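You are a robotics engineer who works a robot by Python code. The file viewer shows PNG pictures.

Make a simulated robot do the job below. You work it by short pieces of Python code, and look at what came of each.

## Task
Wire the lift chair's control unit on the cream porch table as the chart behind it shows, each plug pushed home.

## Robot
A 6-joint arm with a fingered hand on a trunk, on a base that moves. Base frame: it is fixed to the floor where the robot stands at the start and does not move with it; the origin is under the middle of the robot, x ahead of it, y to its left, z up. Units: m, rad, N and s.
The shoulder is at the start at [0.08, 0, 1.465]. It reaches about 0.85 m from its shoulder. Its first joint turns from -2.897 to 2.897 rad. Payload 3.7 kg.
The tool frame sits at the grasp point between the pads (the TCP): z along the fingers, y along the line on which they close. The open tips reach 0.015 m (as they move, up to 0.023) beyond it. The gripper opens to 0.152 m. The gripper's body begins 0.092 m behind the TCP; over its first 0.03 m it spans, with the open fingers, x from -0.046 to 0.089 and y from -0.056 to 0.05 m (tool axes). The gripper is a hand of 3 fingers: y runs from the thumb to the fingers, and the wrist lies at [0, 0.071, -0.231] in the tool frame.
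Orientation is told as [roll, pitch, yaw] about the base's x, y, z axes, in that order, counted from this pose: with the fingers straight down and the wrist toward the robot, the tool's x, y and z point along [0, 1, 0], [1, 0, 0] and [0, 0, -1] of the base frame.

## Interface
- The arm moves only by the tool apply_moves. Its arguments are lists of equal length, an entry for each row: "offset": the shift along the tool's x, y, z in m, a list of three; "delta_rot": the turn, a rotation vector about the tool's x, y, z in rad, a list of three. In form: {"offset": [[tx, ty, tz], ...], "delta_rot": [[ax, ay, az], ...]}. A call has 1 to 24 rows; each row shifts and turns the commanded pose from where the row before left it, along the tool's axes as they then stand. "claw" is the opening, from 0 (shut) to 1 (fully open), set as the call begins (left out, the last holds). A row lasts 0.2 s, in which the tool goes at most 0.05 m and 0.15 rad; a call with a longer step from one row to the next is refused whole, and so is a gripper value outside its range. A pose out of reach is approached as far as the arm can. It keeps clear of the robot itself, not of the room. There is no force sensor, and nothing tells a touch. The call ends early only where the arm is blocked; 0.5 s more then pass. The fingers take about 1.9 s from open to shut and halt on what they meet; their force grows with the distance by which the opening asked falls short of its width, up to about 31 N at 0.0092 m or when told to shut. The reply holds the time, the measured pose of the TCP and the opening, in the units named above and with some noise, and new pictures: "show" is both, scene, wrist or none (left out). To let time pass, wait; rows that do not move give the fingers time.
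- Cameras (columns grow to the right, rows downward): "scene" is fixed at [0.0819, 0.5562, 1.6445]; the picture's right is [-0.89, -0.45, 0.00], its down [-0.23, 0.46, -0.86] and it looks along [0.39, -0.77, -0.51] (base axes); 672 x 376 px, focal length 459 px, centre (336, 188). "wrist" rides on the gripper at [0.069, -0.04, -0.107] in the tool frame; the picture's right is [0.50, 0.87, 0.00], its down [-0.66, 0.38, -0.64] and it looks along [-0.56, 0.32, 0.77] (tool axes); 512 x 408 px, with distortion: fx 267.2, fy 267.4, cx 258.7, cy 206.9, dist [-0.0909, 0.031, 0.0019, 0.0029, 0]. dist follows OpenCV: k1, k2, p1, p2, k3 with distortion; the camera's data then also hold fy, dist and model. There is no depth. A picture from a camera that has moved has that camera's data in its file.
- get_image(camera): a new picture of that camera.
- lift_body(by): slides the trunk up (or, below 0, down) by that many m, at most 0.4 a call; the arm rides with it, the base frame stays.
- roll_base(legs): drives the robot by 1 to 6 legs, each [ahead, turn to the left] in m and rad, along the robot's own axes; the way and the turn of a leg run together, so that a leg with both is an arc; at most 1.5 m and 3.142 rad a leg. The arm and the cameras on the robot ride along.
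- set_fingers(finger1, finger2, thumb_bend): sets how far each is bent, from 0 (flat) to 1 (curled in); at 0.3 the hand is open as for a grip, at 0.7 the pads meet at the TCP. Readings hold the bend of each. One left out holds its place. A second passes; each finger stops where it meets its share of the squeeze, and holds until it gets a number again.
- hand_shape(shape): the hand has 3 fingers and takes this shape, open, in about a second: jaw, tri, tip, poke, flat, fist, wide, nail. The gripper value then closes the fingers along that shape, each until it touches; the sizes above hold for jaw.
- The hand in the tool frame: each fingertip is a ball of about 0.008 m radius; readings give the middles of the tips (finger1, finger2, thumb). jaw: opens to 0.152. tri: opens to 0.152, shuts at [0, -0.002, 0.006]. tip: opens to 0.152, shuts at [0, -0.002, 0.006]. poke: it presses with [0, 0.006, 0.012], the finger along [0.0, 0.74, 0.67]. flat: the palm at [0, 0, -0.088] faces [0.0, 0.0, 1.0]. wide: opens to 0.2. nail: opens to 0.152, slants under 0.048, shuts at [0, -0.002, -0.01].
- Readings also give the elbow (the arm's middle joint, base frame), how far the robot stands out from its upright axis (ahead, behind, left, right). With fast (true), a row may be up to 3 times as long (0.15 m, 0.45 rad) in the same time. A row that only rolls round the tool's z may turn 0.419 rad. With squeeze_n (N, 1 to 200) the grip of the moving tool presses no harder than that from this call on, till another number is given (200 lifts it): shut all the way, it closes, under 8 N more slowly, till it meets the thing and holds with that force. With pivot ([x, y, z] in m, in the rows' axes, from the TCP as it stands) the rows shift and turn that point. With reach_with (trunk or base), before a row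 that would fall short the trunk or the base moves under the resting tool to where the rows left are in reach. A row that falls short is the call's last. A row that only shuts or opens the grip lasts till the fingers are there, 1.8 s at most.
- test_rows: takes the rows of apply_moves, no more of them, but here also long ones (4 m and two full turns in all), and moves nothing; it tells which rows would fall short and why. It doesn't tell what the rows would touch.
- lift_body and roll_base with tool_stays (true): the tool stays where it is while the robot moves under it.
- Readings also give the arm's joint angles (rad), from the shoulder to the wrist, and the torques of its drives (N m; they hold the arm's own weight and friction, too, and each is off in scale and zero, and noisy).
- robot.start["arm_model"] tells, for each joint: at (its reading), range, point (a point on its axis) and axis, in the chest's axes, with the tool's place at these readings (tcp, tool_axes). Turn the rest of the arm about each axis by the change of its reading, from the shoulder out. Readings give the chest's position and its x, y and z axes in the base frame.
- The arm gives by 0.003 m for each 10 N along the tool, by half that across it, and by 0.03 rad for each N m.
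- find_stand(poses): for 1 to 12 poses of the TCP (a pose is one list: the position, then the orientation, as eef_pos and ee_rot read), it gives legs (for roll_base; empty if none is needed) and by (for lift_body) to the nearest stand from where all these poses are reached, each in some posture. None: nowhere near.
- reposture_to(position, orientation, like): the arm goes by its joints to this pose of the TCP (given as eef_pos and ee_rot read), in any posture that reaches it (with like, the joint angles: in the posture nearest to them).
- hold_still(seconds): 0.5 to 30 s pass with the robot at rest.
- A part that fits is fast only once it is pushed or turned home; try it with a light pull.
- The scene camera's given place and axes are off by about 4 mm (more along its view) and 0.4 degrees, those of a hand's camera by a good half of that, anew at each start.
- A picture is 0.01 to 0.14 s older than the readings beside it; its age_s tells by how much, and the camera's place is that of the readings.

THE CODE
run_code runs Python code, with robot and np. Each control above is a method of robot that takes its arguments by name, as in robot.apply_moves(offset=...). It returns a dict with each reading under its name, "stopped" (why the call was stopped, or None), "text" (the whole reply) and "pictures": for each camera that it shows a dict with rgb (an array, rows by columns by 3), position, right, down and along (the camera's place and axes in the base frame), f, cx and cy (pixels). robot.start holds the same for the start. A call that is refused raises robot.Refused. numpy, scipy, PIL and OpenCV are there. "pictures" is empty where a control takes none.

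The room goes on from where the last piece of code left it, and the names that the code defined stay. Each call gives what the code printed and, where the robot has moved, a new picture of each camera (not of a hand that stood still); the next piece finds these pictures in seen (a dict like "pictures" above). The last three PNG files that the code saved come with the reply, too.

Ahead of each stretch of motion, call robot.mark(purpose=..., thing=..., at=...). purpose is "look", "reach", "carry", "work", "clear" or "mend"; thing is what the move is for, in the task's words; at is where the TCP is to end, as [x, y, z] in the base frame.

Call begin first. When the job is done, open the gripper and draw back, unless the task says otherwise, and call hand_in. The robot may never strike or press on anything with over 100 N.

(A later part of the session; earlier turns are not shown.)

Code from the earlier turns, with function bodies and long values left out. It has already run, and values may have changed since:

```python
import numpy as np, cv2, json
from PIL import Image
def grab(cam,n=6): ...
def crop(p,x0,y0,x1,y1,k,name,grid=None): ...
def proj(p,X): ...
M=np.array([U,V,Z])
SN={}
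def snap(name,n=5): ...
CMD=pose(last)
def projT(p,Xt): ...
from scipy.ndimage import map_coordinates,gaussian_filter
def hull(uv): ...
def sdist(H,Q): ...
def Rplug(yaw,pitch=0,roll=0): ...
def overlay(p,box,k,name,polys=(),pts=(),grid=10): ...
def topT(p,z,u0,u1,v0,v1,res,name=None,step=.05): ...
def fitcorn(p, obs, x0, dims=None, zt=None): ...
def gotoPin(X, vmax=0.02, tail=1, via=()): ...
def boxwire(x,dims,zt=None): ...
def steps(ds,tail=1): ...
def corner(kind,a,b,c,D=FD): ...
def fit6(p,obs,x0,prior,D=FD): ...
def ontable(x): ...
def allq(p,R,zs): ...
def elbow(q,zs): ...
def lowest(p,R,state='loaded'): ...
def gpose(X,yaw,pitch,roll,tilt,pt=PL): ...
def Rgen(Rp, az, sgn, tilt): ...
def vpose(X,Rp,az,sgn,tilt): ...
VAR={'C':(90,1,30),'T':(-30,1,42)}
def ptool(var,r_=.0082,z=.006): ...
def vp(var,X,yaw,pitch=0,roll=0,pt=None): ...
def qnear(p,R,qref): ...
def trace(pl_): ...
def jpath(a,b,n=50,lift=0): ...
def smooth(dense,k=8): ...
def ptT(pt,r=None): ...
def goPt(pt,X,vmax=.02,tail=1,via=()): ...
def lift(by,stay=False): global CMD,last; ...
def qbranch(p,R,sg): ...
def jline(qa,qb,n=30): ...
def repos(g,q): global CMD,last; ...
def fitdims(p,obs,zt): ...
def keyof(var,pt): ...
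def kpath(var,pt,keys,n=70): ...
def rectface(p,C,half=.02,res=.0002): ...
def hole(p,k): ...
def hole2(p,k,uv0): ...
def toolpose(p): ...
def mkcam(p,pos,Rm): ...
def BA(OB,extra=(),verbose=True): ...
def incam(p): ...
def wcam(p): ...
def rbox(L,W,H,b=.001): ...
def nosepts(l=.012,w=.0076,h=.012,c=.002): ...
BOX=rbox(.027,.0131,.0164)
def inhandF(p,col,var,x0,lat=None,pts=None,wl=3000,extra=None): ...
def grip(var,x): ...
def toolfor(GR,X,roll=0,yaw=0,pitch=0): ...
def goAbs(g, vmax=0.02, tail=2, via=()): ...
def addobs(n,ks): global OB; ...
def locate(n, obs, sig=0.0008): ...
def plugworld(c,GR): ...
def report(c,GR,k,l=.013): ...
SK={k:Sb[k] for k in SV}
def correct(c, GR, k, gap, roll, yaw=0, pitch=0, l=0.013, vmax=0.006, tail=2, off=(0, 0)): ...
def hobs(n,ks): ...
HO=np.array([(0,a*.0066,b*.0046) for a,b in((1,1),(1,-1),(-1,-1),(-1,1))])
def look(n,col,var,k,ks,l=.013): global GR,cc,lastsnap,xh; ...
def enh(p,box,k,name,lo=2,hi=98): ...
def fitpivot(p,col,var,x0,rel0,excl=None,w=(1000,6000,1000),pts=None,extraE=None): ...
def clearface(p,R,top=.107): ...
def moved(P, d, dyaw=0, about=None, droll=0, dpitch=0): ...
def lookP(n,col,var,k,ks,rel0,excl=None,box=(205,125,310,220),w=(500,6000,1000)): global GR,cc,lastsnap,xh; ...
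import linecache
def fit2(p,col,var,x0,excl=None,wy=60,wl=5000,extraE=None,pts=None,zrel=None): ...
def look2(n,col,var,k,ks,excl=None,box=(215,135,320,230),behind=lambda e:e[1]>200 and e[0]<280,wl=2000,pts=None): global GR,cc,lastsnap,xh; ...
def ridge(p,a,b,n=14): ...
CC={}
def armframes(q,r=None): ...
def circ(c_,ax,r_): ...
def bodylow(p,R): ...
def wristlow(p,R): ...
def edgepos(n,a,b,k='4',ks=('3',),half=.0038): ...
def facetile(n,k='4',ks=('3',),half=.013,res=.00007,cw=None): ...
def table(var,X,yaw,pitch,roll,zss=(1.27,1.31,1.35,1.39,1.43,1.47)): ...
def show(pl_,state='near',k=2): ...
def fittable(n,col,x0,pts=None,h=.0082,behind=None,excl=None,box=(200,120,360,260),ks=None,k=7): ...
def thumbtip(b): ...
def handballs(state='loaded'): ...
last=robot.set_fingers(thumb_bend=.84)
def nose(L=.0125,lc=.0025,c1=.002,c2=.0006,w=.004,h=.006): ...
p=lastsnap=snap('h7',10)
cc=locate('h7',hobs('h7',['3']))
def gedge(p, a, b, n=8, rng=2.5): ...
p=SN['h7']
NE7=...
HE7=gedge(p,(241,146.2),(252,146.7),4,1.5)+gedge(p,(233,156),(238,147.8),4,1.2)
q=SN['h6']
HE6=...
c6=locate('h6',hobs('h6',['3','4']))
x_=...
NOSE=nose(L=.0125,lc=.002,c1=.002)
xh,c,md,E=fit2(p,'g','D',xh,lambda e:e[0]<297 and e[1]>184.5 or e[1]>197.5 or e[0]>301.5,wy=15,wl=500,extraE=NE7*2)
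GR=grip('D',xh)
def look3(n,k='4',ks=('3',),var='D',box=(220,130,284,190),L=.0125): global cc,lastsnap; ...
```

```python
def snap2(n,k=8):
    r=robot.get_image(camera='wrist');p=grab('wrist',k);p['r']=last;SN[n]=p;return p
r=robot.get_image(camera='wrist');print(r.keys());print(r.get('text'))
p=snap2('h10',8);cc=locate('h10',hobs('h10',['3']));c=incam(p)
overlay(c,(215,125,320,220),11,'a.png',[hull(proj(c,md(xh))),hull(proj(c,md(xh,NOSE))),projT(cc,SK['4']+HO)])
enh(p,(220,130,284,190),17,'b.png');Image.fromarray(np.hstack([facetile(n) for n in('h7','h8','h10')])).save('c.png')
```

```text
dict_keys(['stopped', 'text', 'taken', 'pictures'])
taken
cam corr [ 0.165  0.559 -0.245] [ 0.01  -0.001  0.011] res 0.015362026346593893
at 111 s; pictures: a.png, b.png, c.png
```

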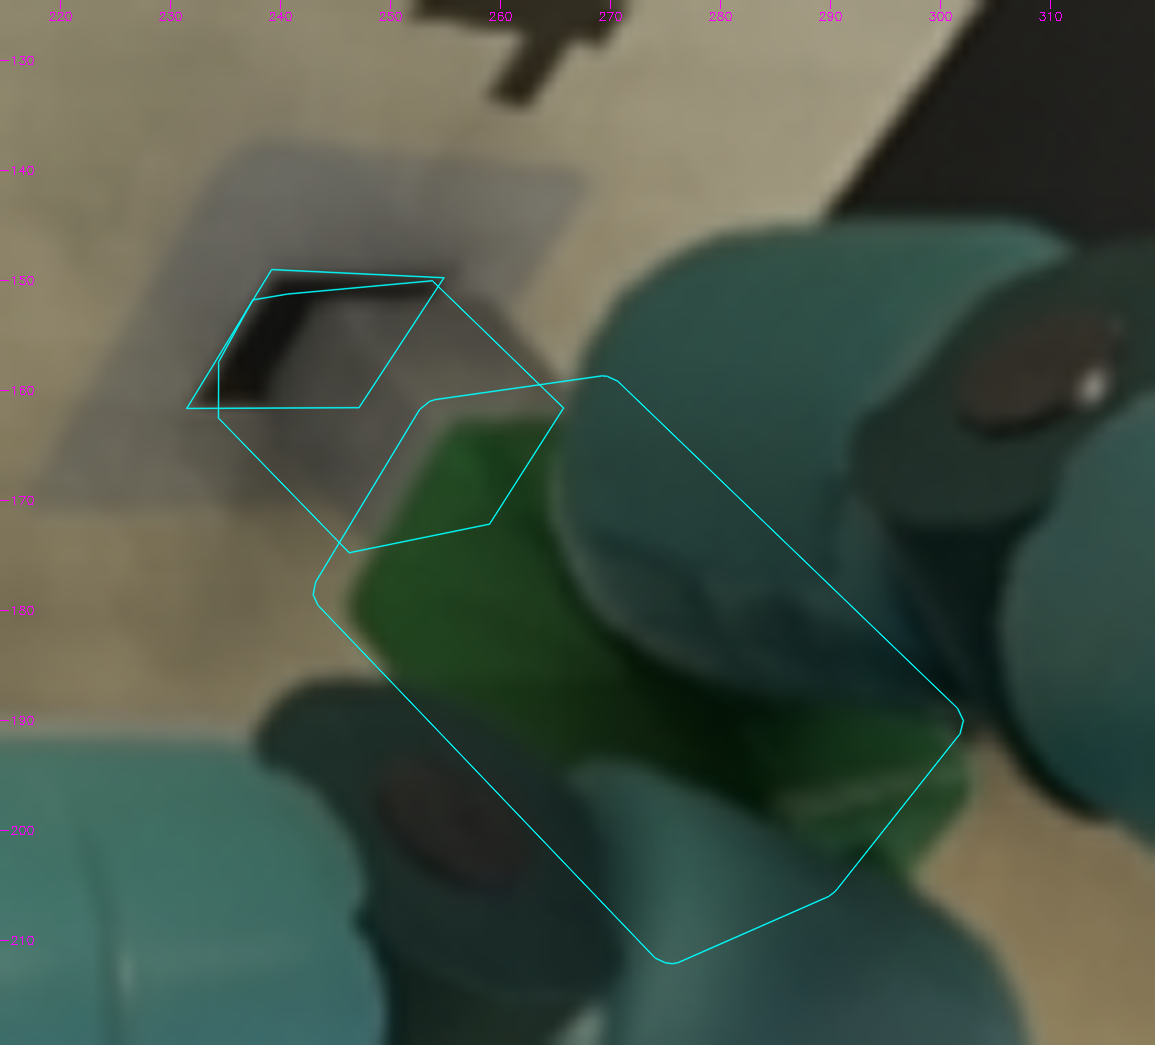

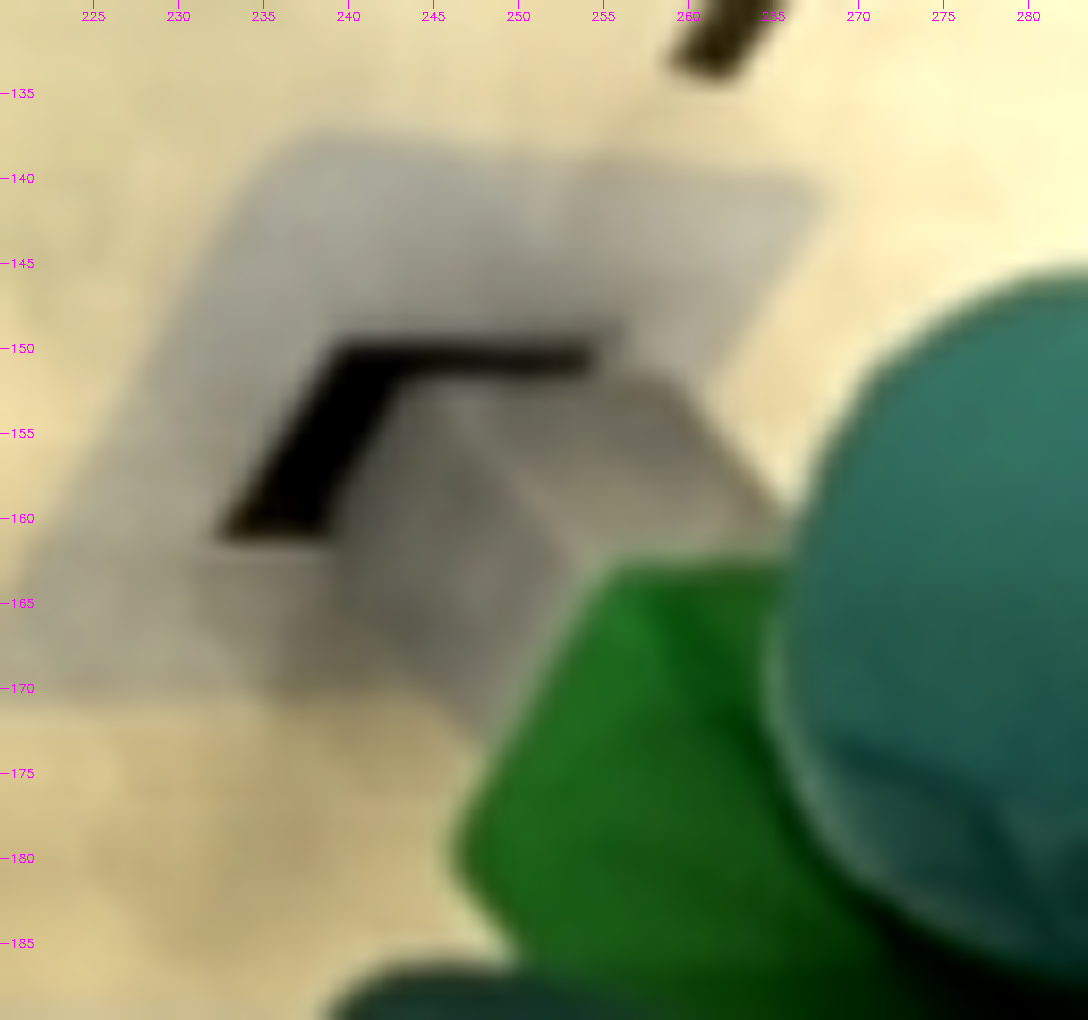

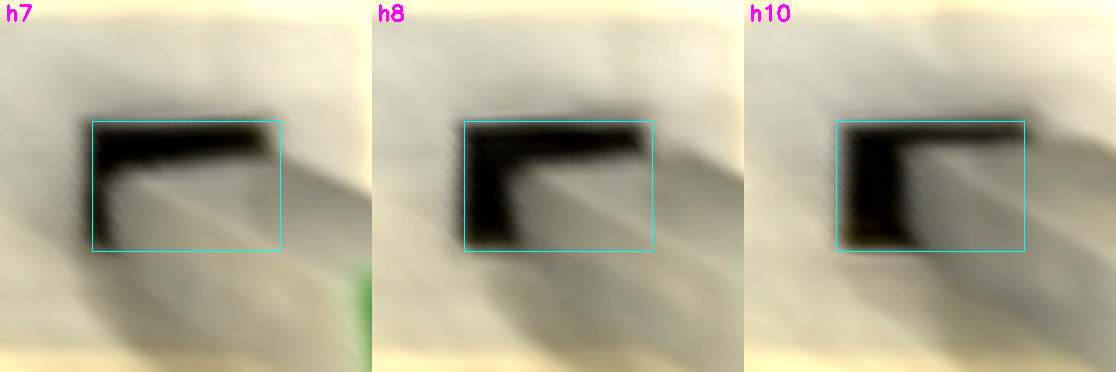

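```python
robot.mark(purpose='mend',thing='green lead plug at socket 4',at=(CMD[0]+M.T@np.array([-.0035,.003,0])).tolist())
steps([[-.0038,0,0],[0,.0016,0],[0,.0014,-.0002]],tail=2)
def look3(n,k='4',ks=('3',),var='D',box=(220,130,284,190),nf=6,prev=()):
    global lastsnap,cc
    p=lastsnap=snap(n,nf);print(last['bend'],last['fingertips'],last['joint torques']);cc=locate(n,hobs(n,ks));CC[n]=cc
    tm=np.array(last['fingertips'])[:2].mean(0);print('pinch-sock',(plugworld(cc,(tm,np.eye(3)))[0]-SK[k])*1e3)
    crop(p,box[0]-10,box[1]-10,box[0]+110,box[1]+100,9,'a.png',10)
    enh(p,box,17,'b.png');Image.fromarray(np.hstack([facetile(m,k,ks) for m in list(prev)+[n]])).save('c.png')
look3('h11',prev=('h7','h10'))
```

```text
t 112.5 err mm(uvz) [-0.4 -0.2  0.9] rot deg [-0.14  0.    0.18] q [-0.703, -0.115, 0.0, 1.194, 0.438, 0.532, 1.171]
[0.67, 0.65, 0.86] [[0.012, 0.0073, 0.0084], [-0.0135, 0.0087, 0.0084], [-0.0001, 0.0164, -0.0203]] [-0.44, 4.79, -1.9, 6.62, -0.68, 0.94, -0.17]
cam corr [-0.294  0.636 -0.886] [0.023 0.013 0.007] res 0.023079271849837824
pinch-sock [-28.092   3.687   0.873]
at 113 s; pictures: scene, wrist, a.png, b.png, c.png
```

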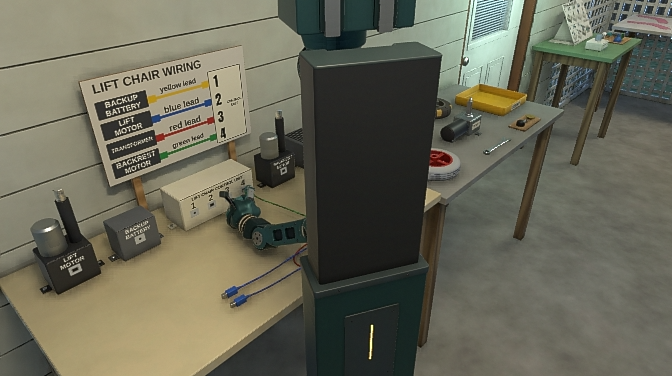

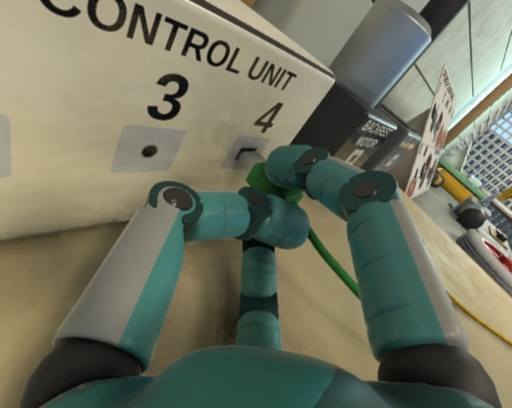

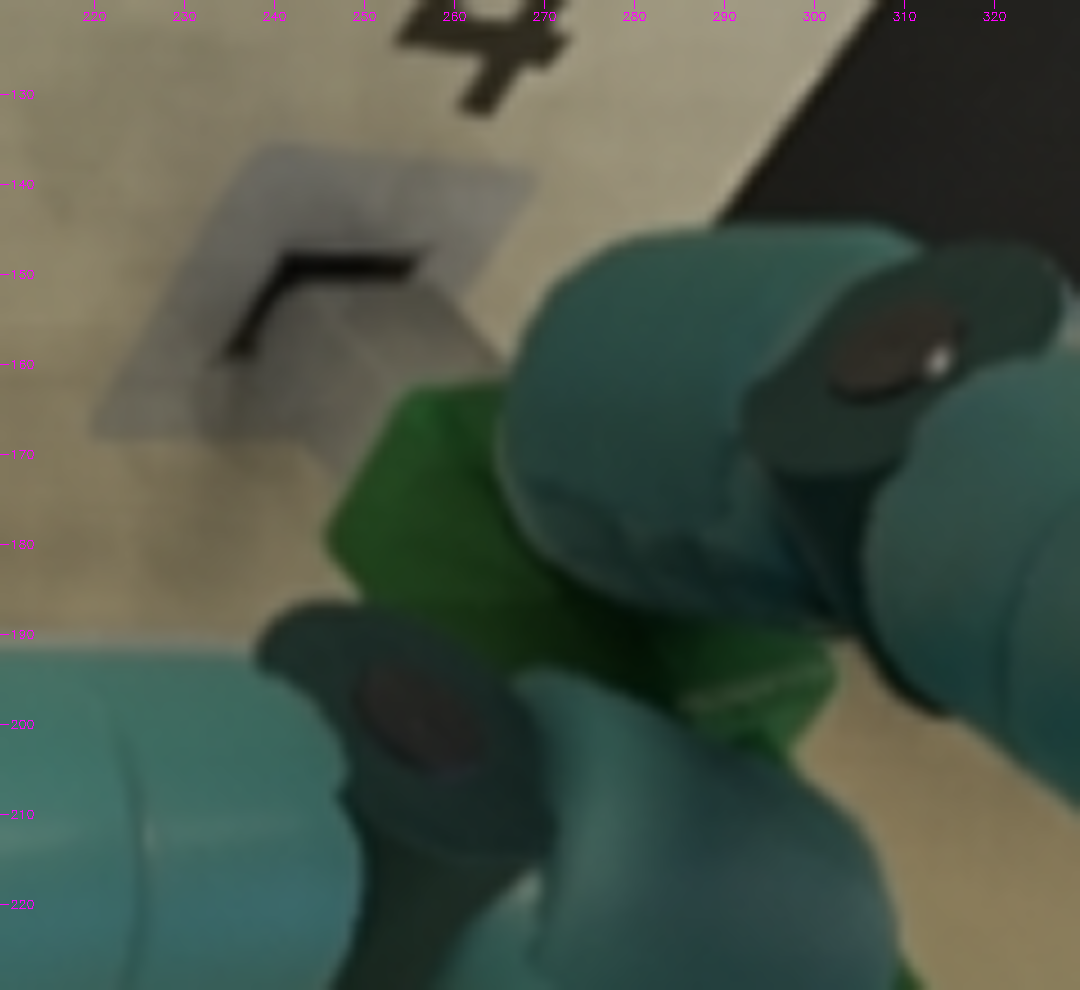

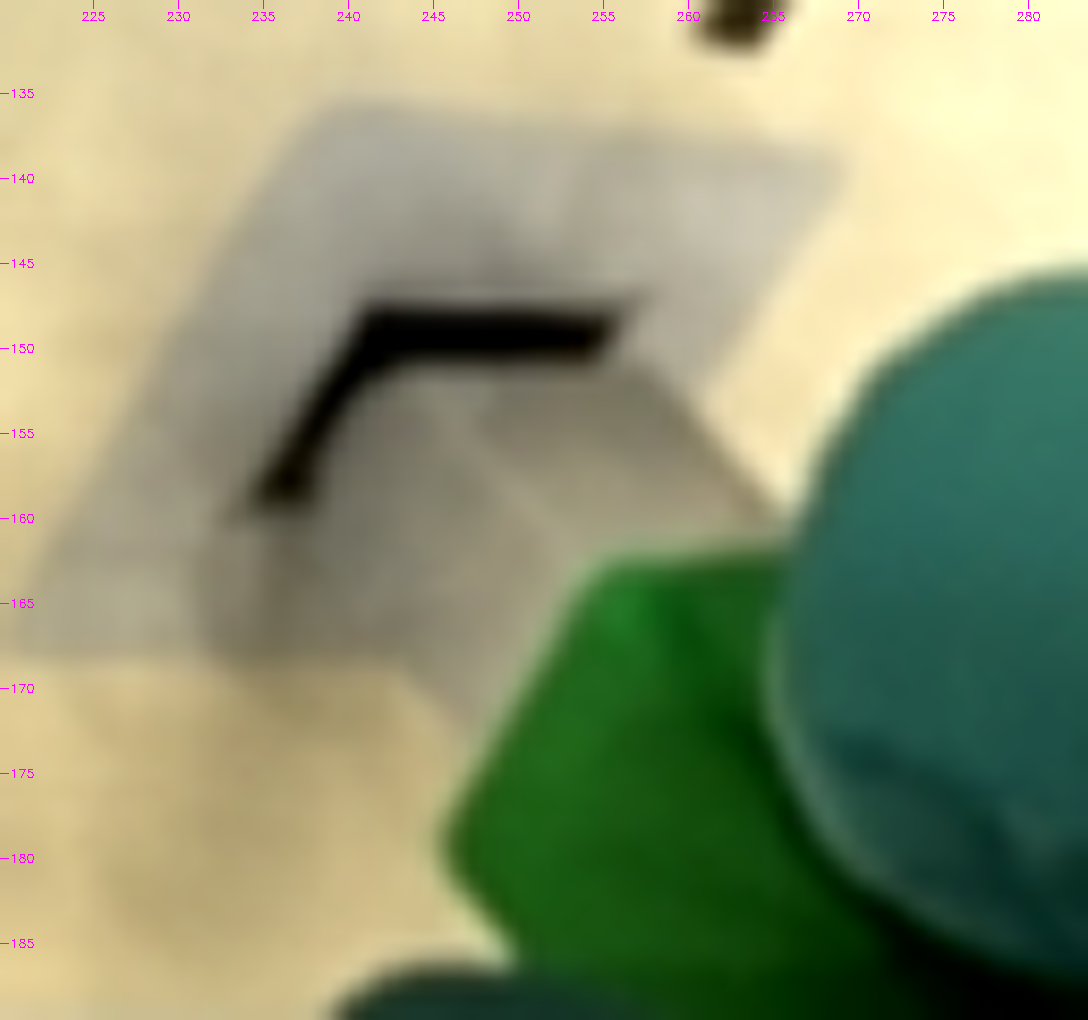

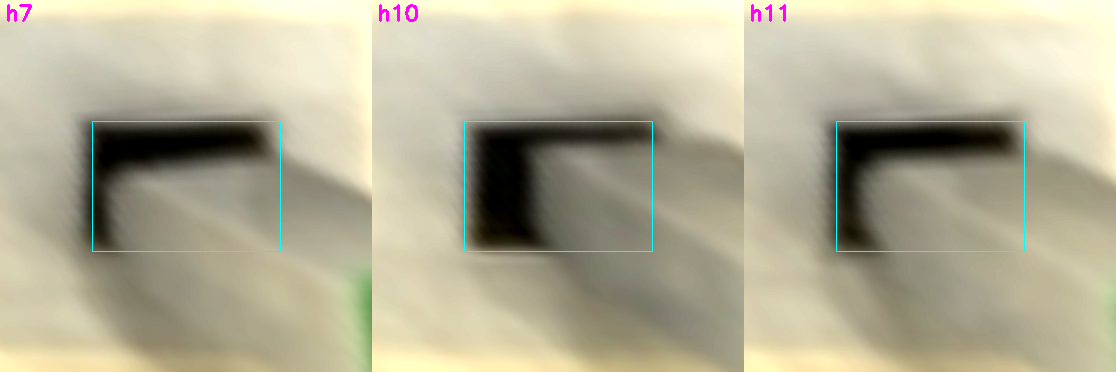

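```python
T=[]
for n,cx,cy in [('g1',238,158),('g4',236,166),('g13',255,176),('h0',255,176),('h1',241,182),('h3',248,162),('h6',246,160),('g0',240,160)]:
    im=SN[n]['rgb'][cy-17:cy+17,cx-17:cx+17].astype(float);a,b=np.percentile(im,3),np.percentile(im,99)
    t=cv2.resize(np.clip((im-a)/(b-a)*255,0,255).astype(np.uint8),None,fx=11,fy=11,interpolation=cv2.INTER_CUBIC);cv2.putText(t,n+str((cx-17,cy-17)),(4,18),0,.6,(255,0,255),2);T.append(t)
Image.fromarray(np.vstack([np.hstack(T[:4]),np.hstack(T[4:])])).save('a.png')
T=[cv2.resize(SN[n]['rgb'][90:260,170:360],None,fx=2,fy=2,interpolation=cv2.INTER_CUBIC) for n in('d0','d1','d2','d5','e0','f0','f1','f2')]
Image.fromarray(np.vstack([np.hstack(T[:4]),np.hstack(T[4:])])).save('b.png')
cw=CC['h11'];ray=M@(M.T@SK['4']-cw['position']);print(ray/ray[0])
```

```text
[ 1.    -1.405 -0.82 ]
at 113 s; pictures: a.png, b.png
```

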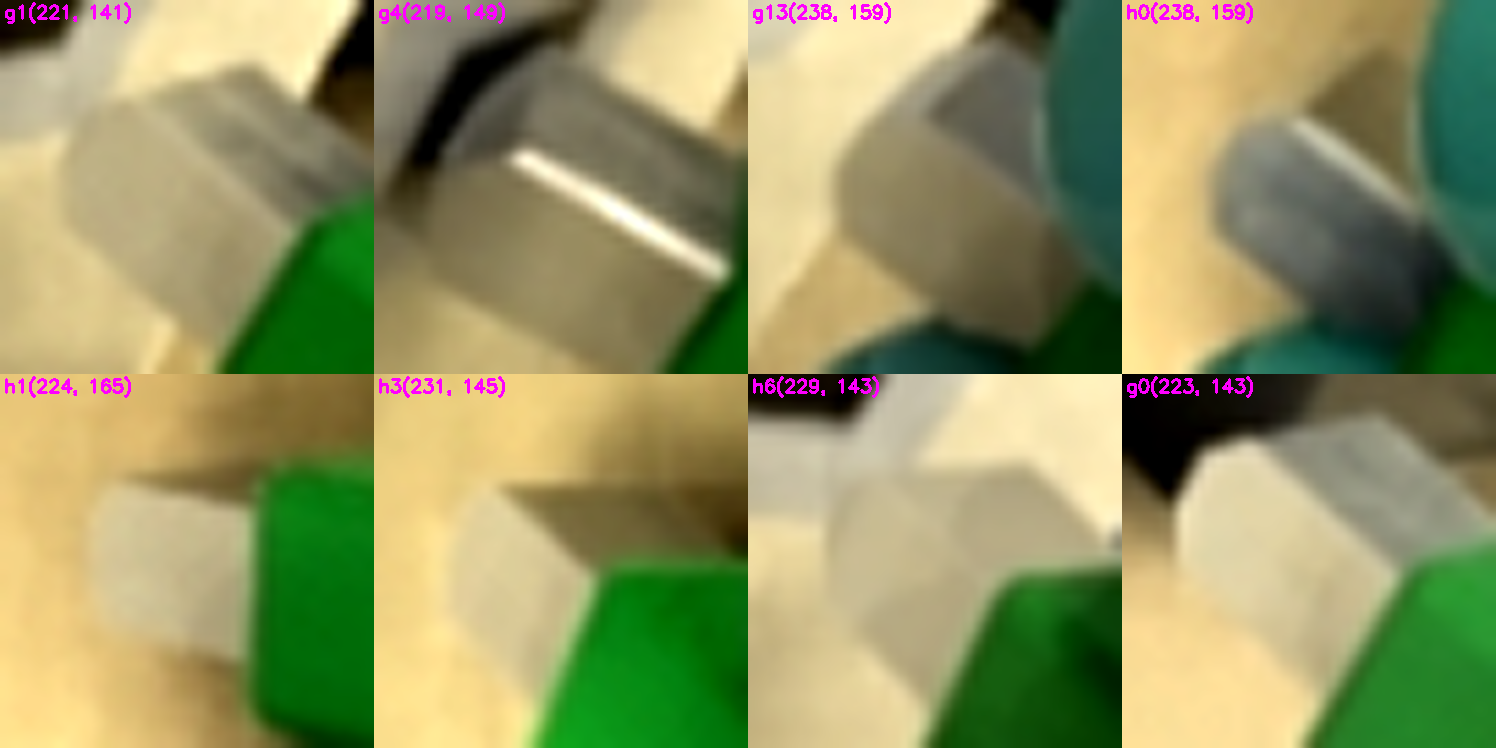

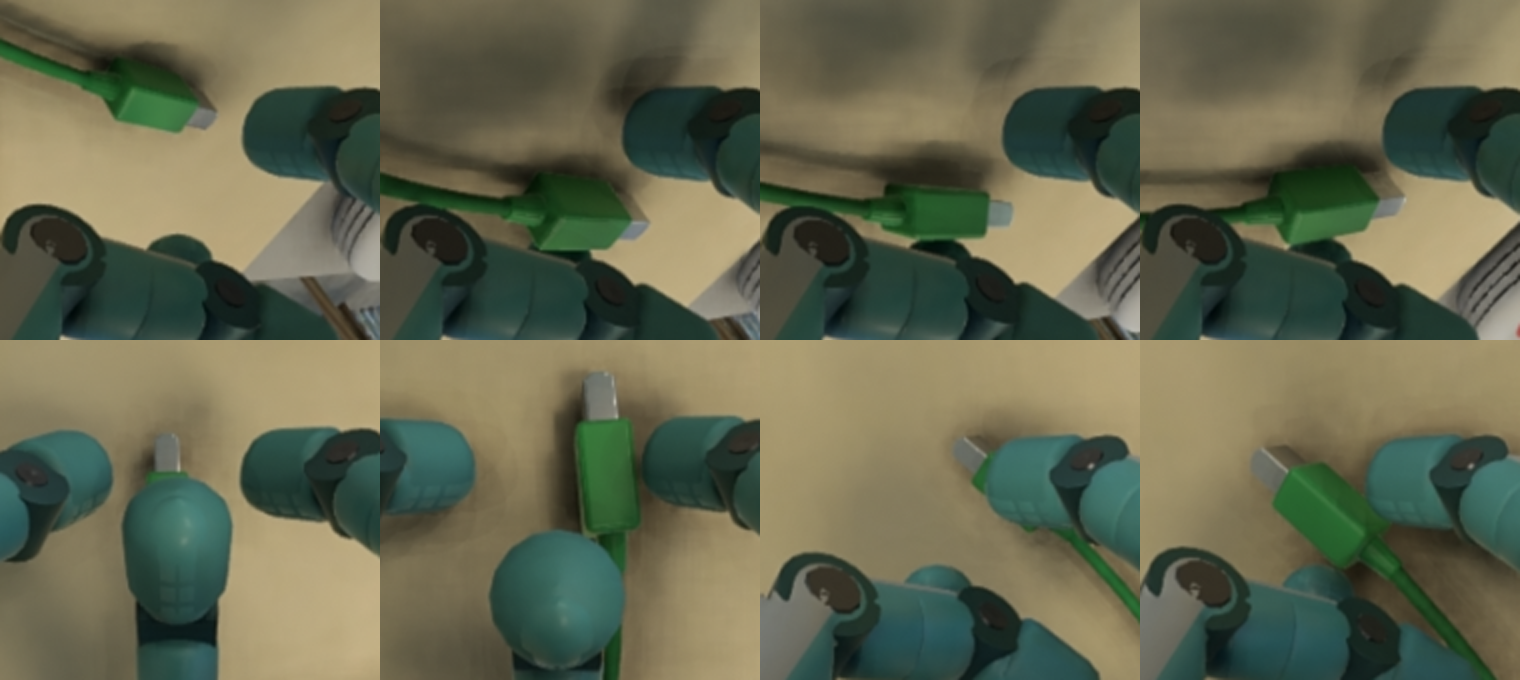

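```python
robot.mark(purpose='work',thing='green lead plug into socket 4',at=(CMD[0]+M.T@np.array([.005,0,0])).tolist())
steps([[.0015,.0002,-.0002],[.0018,0,0],[.0017,0,0]],tail=1)
look3('h12',prev=('h10','h11'),nf=3)
```

```text
t 113.8 err mm(uvz) [-2.4  0.2  0.4] rot deg [-0.06  0.09  0.12] q [-0.7, -0.101, 0.0, 1.18, 0.438, 0.529, 1.171]
[0.67, 0.65, 0.85] [[0.012, 0.0073, 0.0084], [-0.0135, 0.0087, 0.0084], [-0.0001, 0.0164, -0.0203]] [-1.23, 7.09, -1.87, 7.64, -0.87, 0.9, -0.32]
Traceback (most recent call last):
  File "code112", line 6, in look3
    p=lastsnap=snap(n,nf);print(last['bend'],last['fingertips'],last['joint torques']);cc=locate(n,hobs(n,ks));CC[n]=cc
                                                                                                   ~~~~^^^^^^
  File "code62", line 11, in hobs
    c=wcam(SN[n]);return [(SK[k],hole2(c,k,projT(c,SK[k])[0])[0]) for k in ks]
                                 ~~~~~^^^^^^^^^^^^^^^^^^^^^^^
  File "code57", line 2, in hole2
    C=M@onpl(p,uv0,U*SK[k][0],U);flat=k in('2','4','LM','BM')
        ~~~~^^^^^^^^^^^^^^^^^^^^
  File "code3", line 19, in onpl
    o,d=ray(p,uv); return o+d*((np.array(P)-o)@n)/(d@n)
        ~~~^^^^^^
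TypeError: 'numpy.ndarray' object is not callable
at 114 s; pictures: scene, wrist
```

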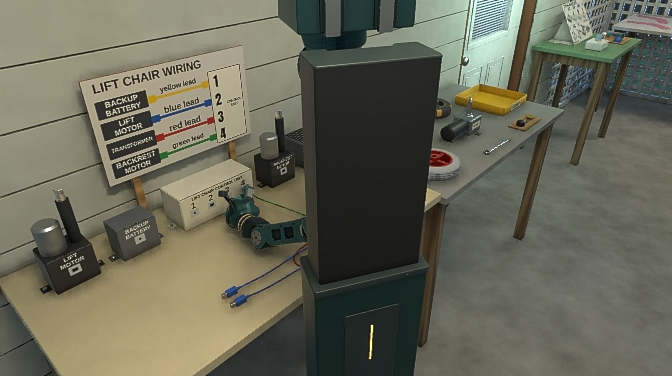

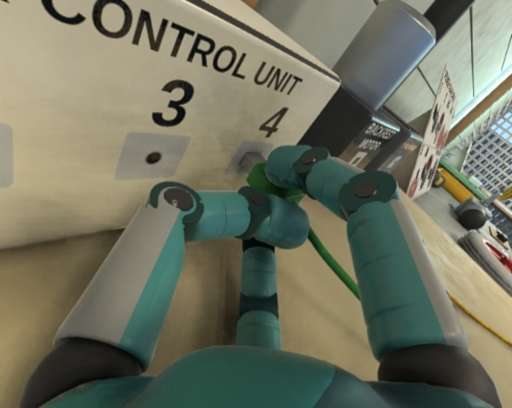

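```python
import ast
def restore():
    defs={}
    for i in range(1,2000):
        L=linecache.getlines(f'code{i}')
        if not L: continue
        try: t=ast.parse(''.join(L))
        except Exception: continue
        for nd in t.body:
            if isinstance(nd,ast.FunctionDef): defs[nd.name]=(i,nd)
    for k,(i,nd) in defs.items():
        if not callable(globals().get(k)):
            print('restoring',k,i);exec(compile(ast.Module([nd],[]),f'code{i}','exec'),globals())
restore()
n='h12';p=SN[n];cc=locate(n,hobs(n,['3']));CC[n]=cc
tm=np.array(last['fingertips'])[:2].mean(0);print('pinch-sock',(plugworld(cc,(tm,np.eye(3)))[0]-SK['4'])*1e3)
crop(p,210,120,330,230,9,'a.png',10);enh(p,(220,130,284,190),17,'b.png');Image.fromarray(np.hstack([facetile(m) for m in('h10','h11','h12')])).save('c.png')
```

```text
restoring ray 3
cam corr [-0.041  0.334 -0.324] [0.01  0.003 0.005] res 0.009429102247366927
pinch-sock [-24.093   3.867   1.084]
at 114 s; pictures: a.png, b.png, c.png
```

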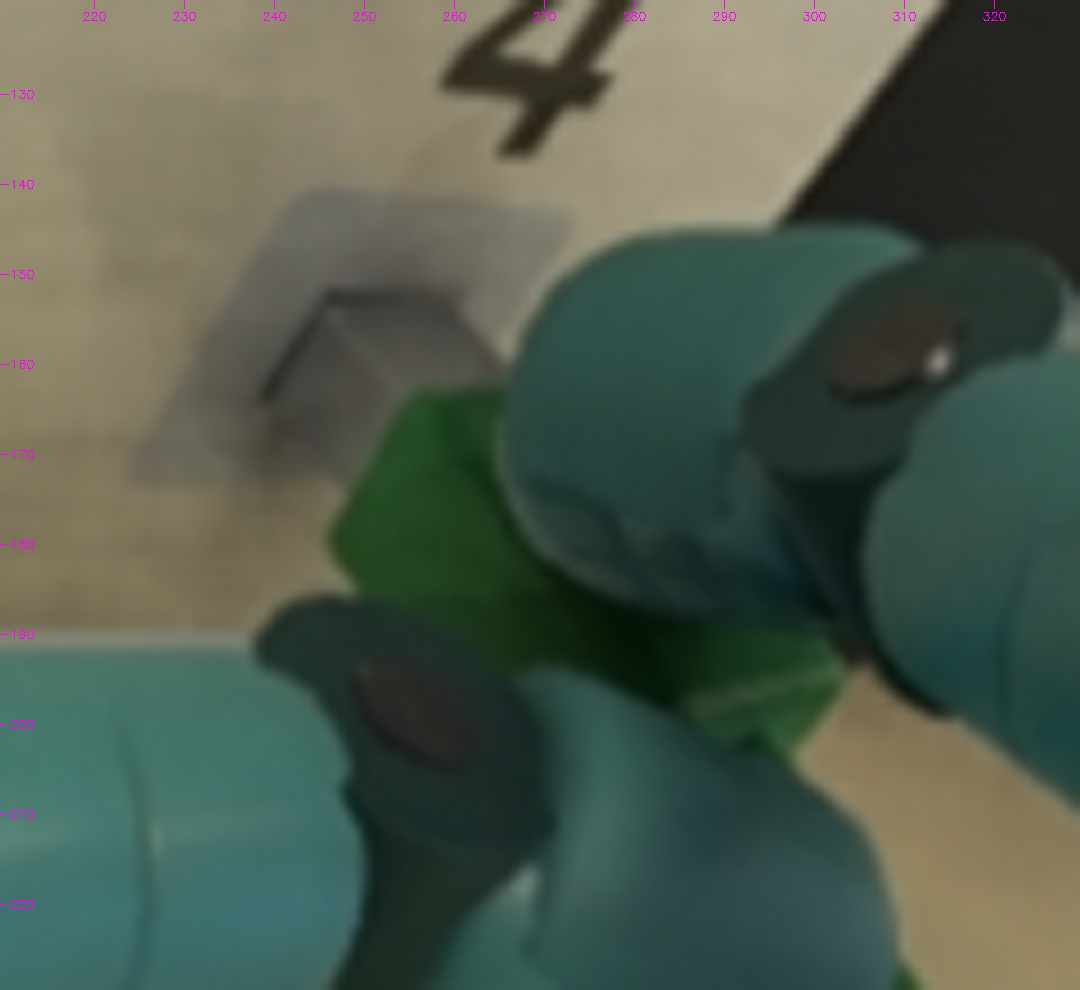

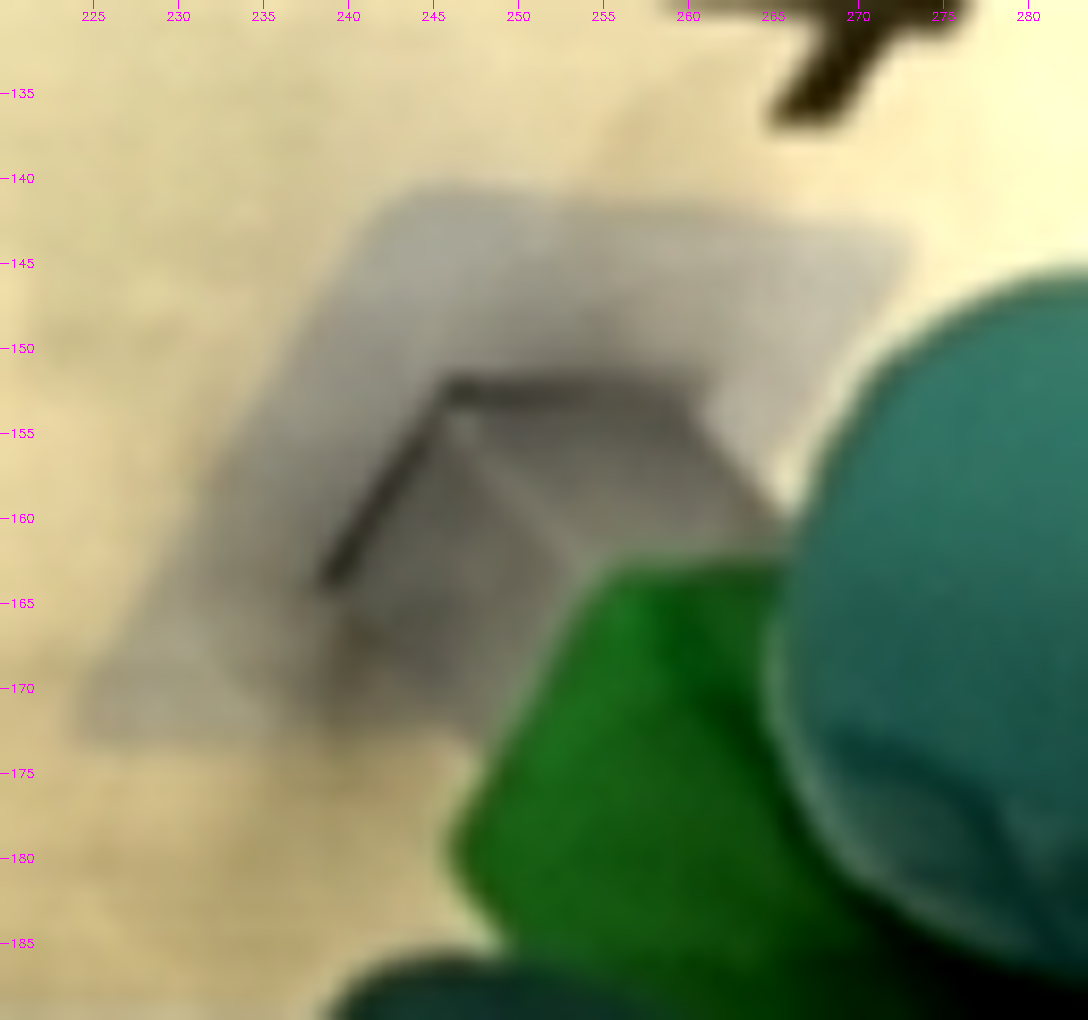

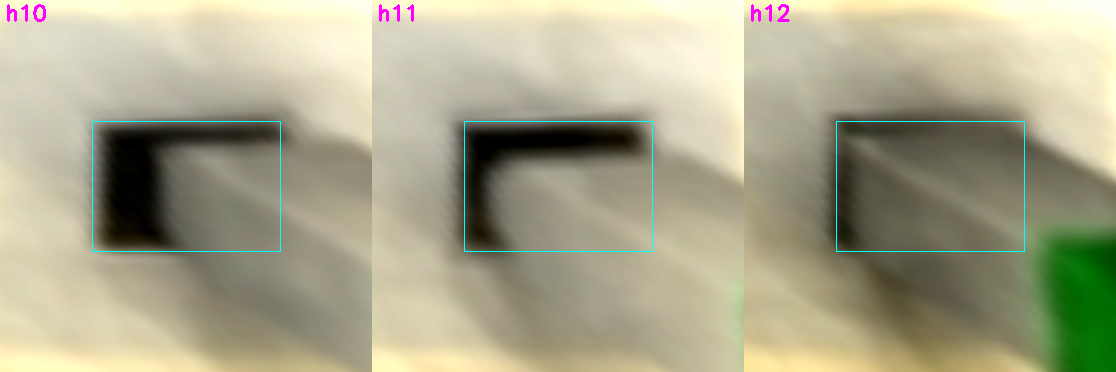

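```python
steps([[.002,0,-.0002],[.0025,0,-.0002],[.0025,0,-.0001]],tail=1)
look3('h13',prev=('h12',),nf=3,box=(230,140,294,200))
```

```text
t 114.8 err mm(uvz) [-4.4  0.7 -0.7] rot deg [-0.18  0.04 -0.17] q [-0.698, -0.082, 0.0, 1.152, 0.433, 0.538, 1.178]
[0.66, 0.65, 0.85] [[0.012, 0.0073, 0.0084], [-0.0128, 0.008, 0.0094], [-0.0001, 0.0164, -0.0203]] [-1.34, 8.93, -1.88, 7.04, -0.94, 0.63, -0.17]
cam corr [-0.562 -0.227 -0.423] [ 0.005  0.013 -0.01 ] res 0.01695525565475009
pinch-sock [-18.632   3.835   0.485]
at 115 s; pictures: scene, wrist, a.png, b.png, c.png
```

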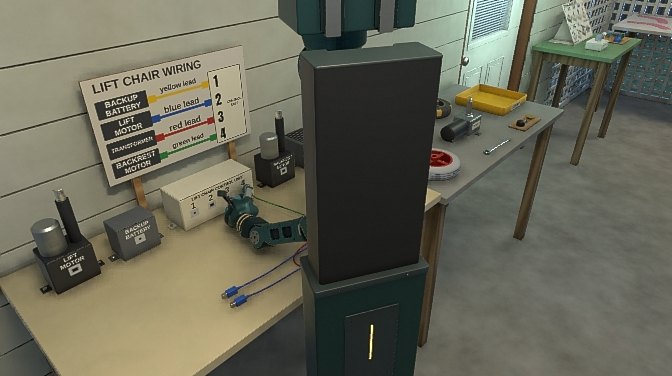

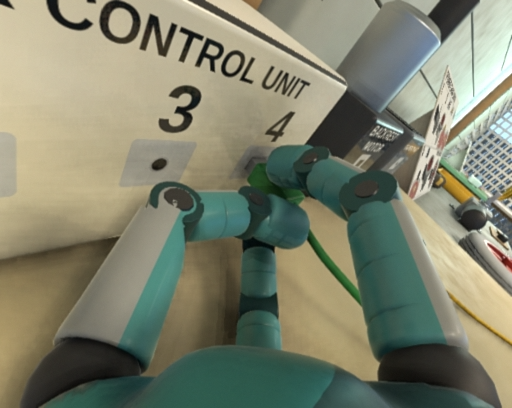

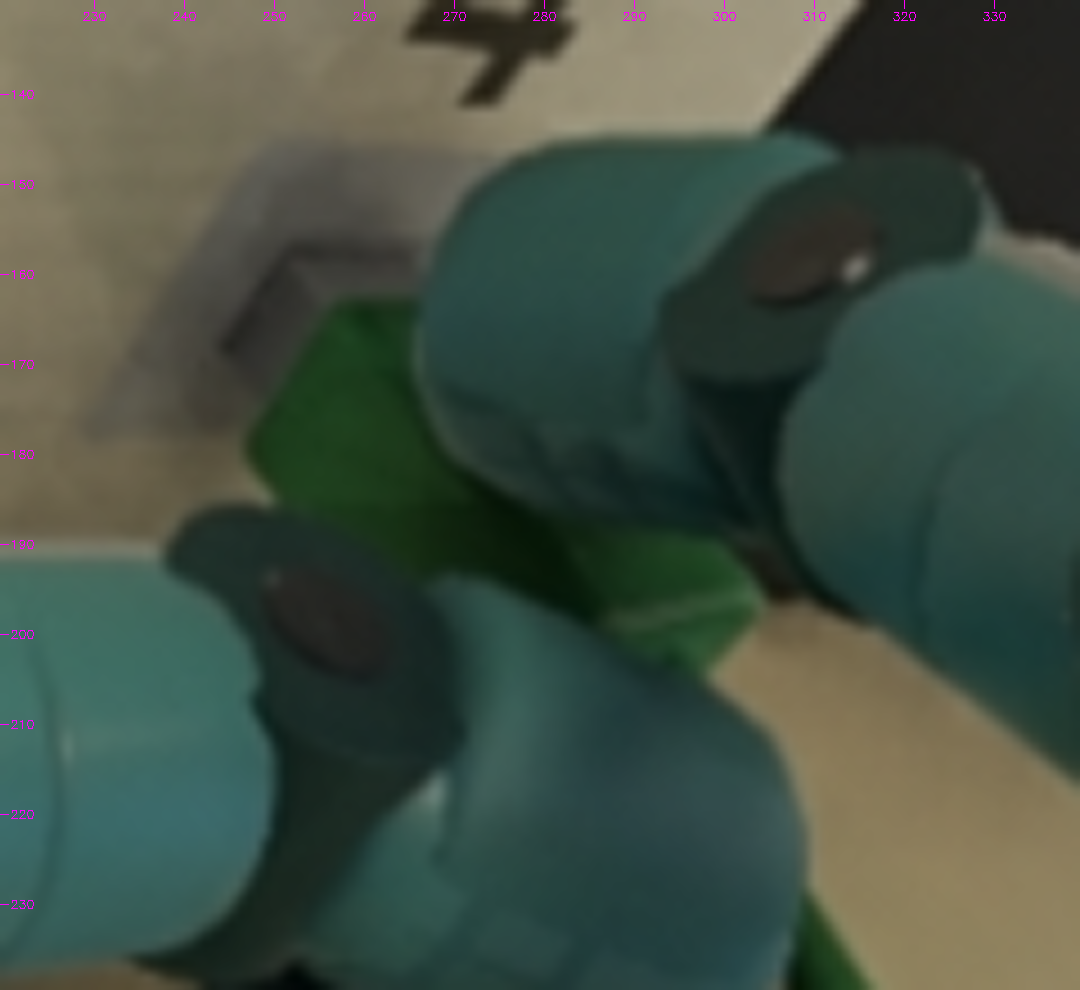

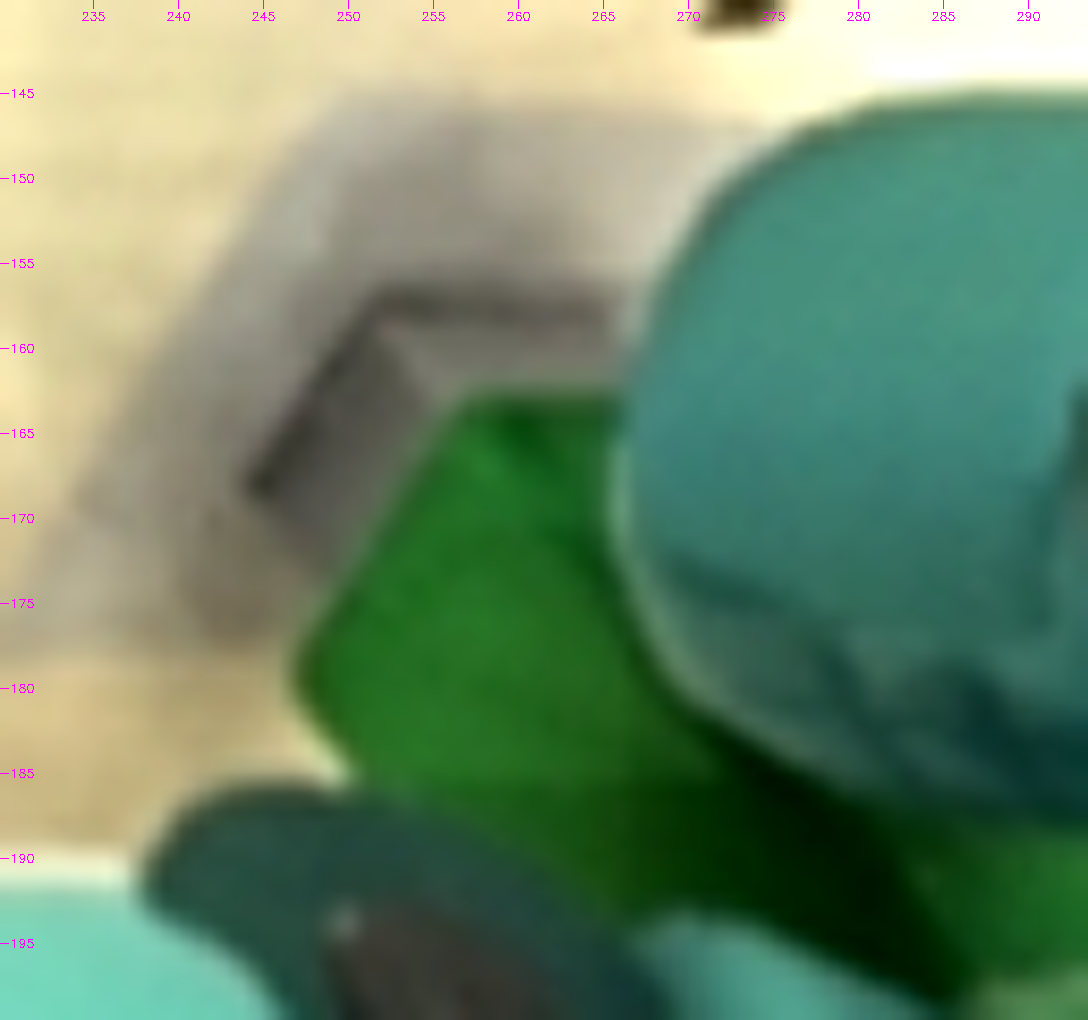

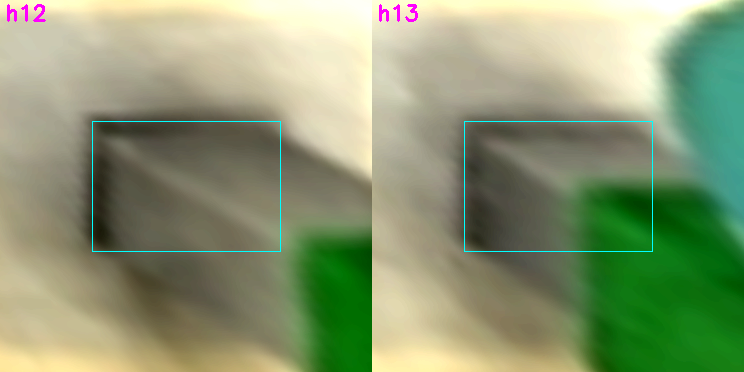

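```python
steps([[.002,0,0],[.0025,0,0],[.0025,0,0]],tail=1)
look3('h14',prev=('h13',),nf=3,box=(230,140,294,200))
```

```text
t 115.7 err mm(uvz) [-2.2 -0.5 -0.5] rot deg [-0.15  0.17  0.  ] q [-0.689, -0.061, 0.0, 1.129, 0.414, 0.534, 1.196]
[0.67, 0.66, 0.85] [[0.0111, 0.0059, 0.0068], [-0.0105, 0.007, 0.0082], [-0.0001, 0.0164, -0.0203]] [-0.26, 8.48, -1.86, 7.13, -0.97, 0.93, -0.23]
cam corr [ 1.189 -0.396  1.431] [-0.03  -0.028  0.008] res 0.045756234633728354
pinch-sock [-9.469  4.625  2.763]
at 116 s; pictures: scene, wrist, a.png, b.png, c.png
```

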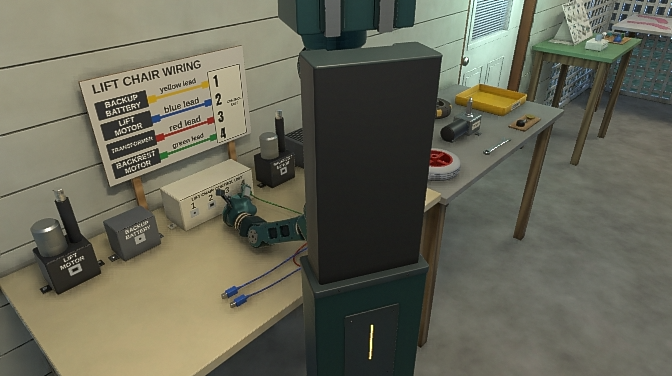

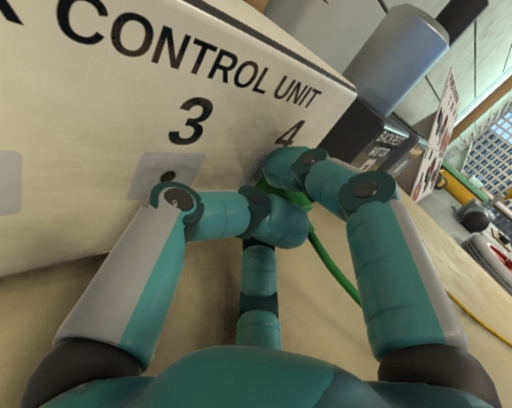

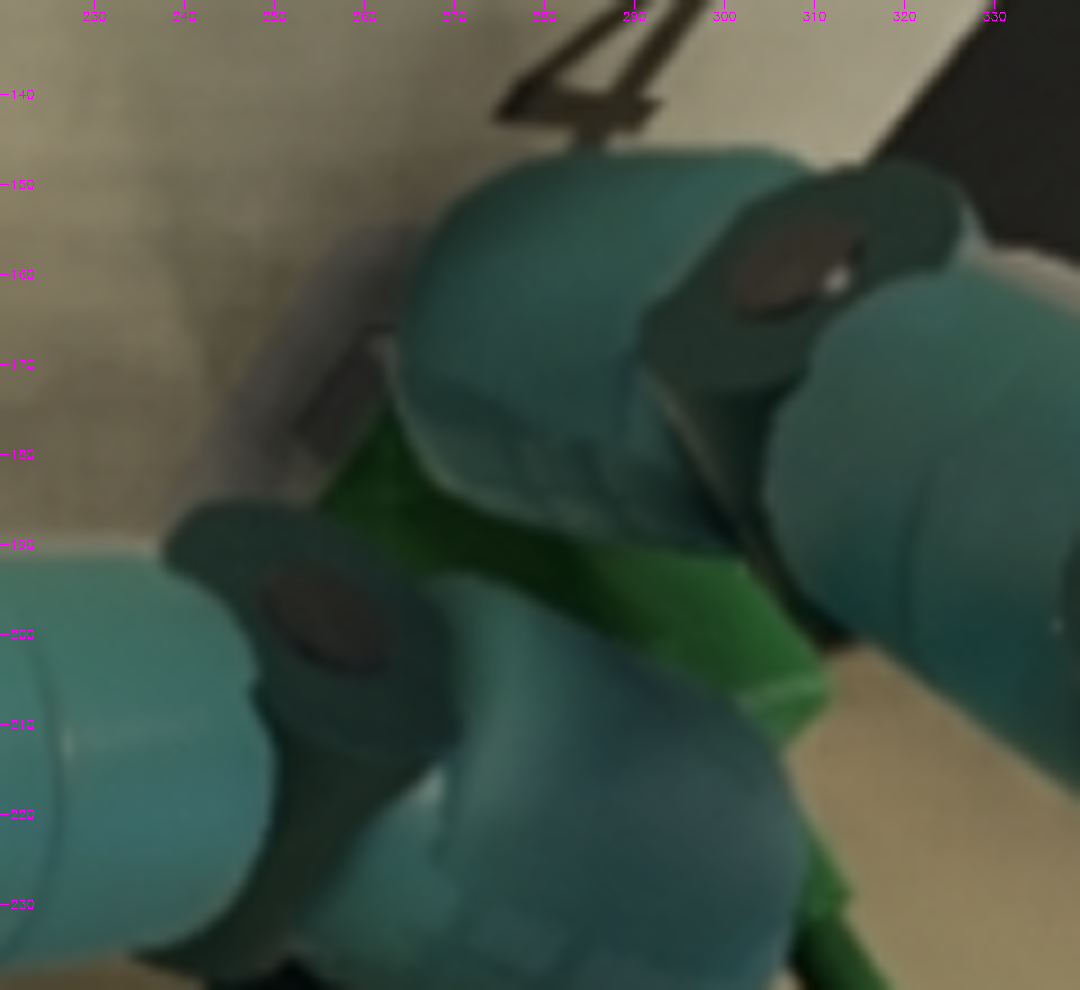

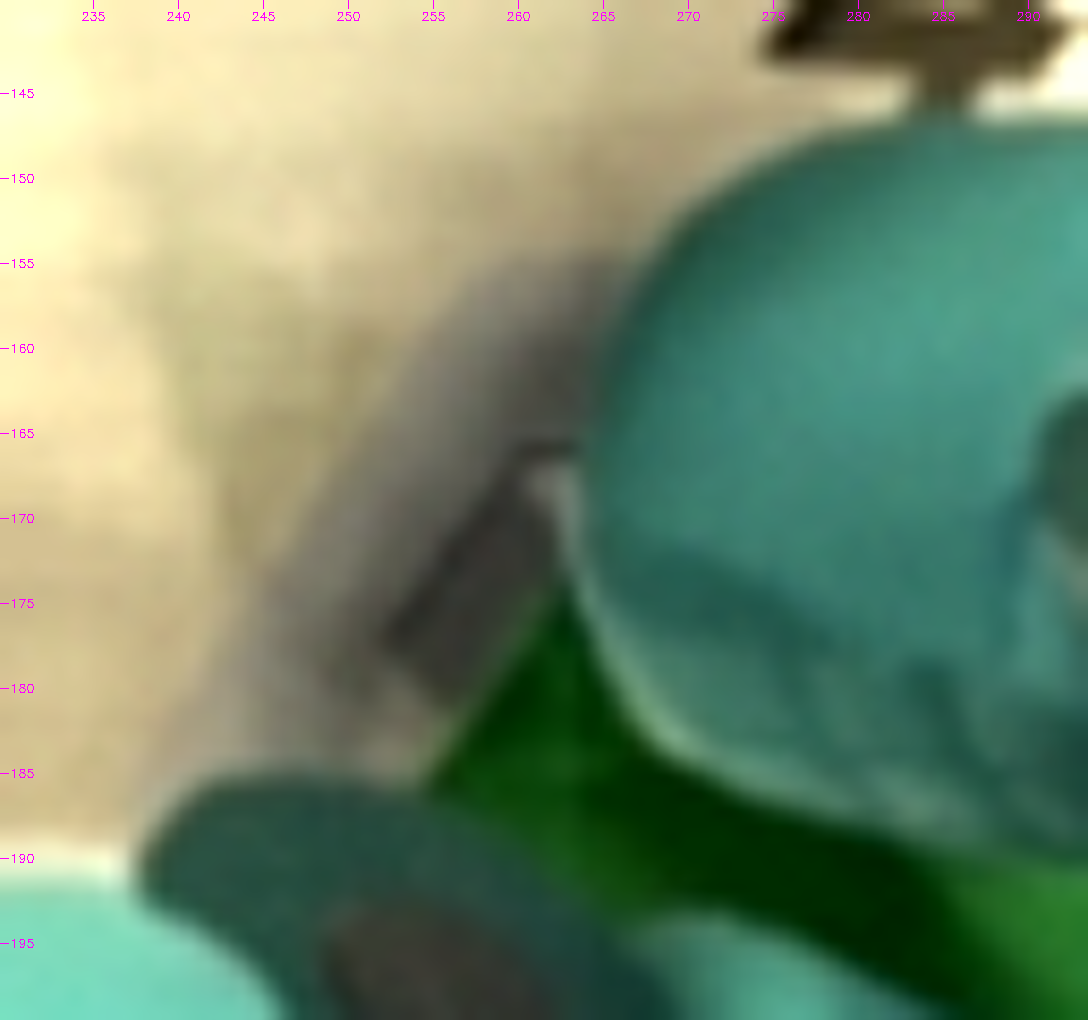

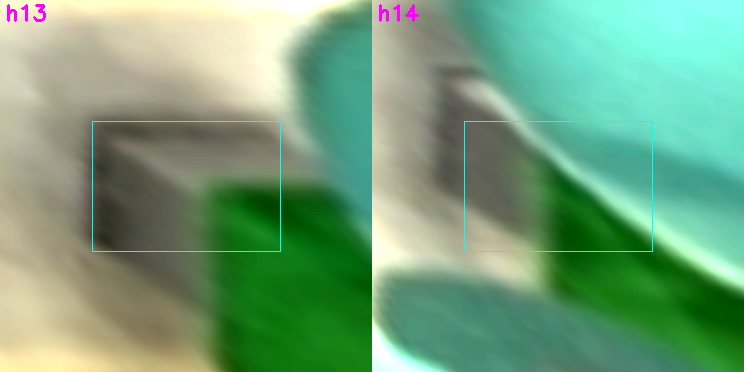

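```python
crop(SN['h14'],140,150,200,200,14,'a.png',10)
cc=locate('h14',[(SK['4']+[0,.0066,.00455],np.array([260.2,165.6])),(SK['4']+[0,.0066,-.00455],np.array([251.8,177.7])),(SK['3'],np.array([169,175.8]))])
tm=np.array(last['fingertips'])[:2].mean(0);print('pinch-sock',(plugworld(cc,(tm,np.eye(3)))[0]-SK['4'])*1e3)
def bodyat(k,gap,roll=-90,pts=None): return (BOX if pts is None else pts)@Rplug(0,0,np.radians(roll)).T+SK[k]-[gap,0,0]
overlay(cc,(235,150,325,235),12,'b.png',[hull(projT(cc,bodyat('4',.0055))),projT(cc,SK['4']+HO)])
```

```text
cam corr [-1.132  1.809 -0.144] [-0.033  0.027  0.026] res 0.16605197306182617
pinch-sock [-11.815   6.826   1.172]
at 116 s; pictures: a.png, b.png
```

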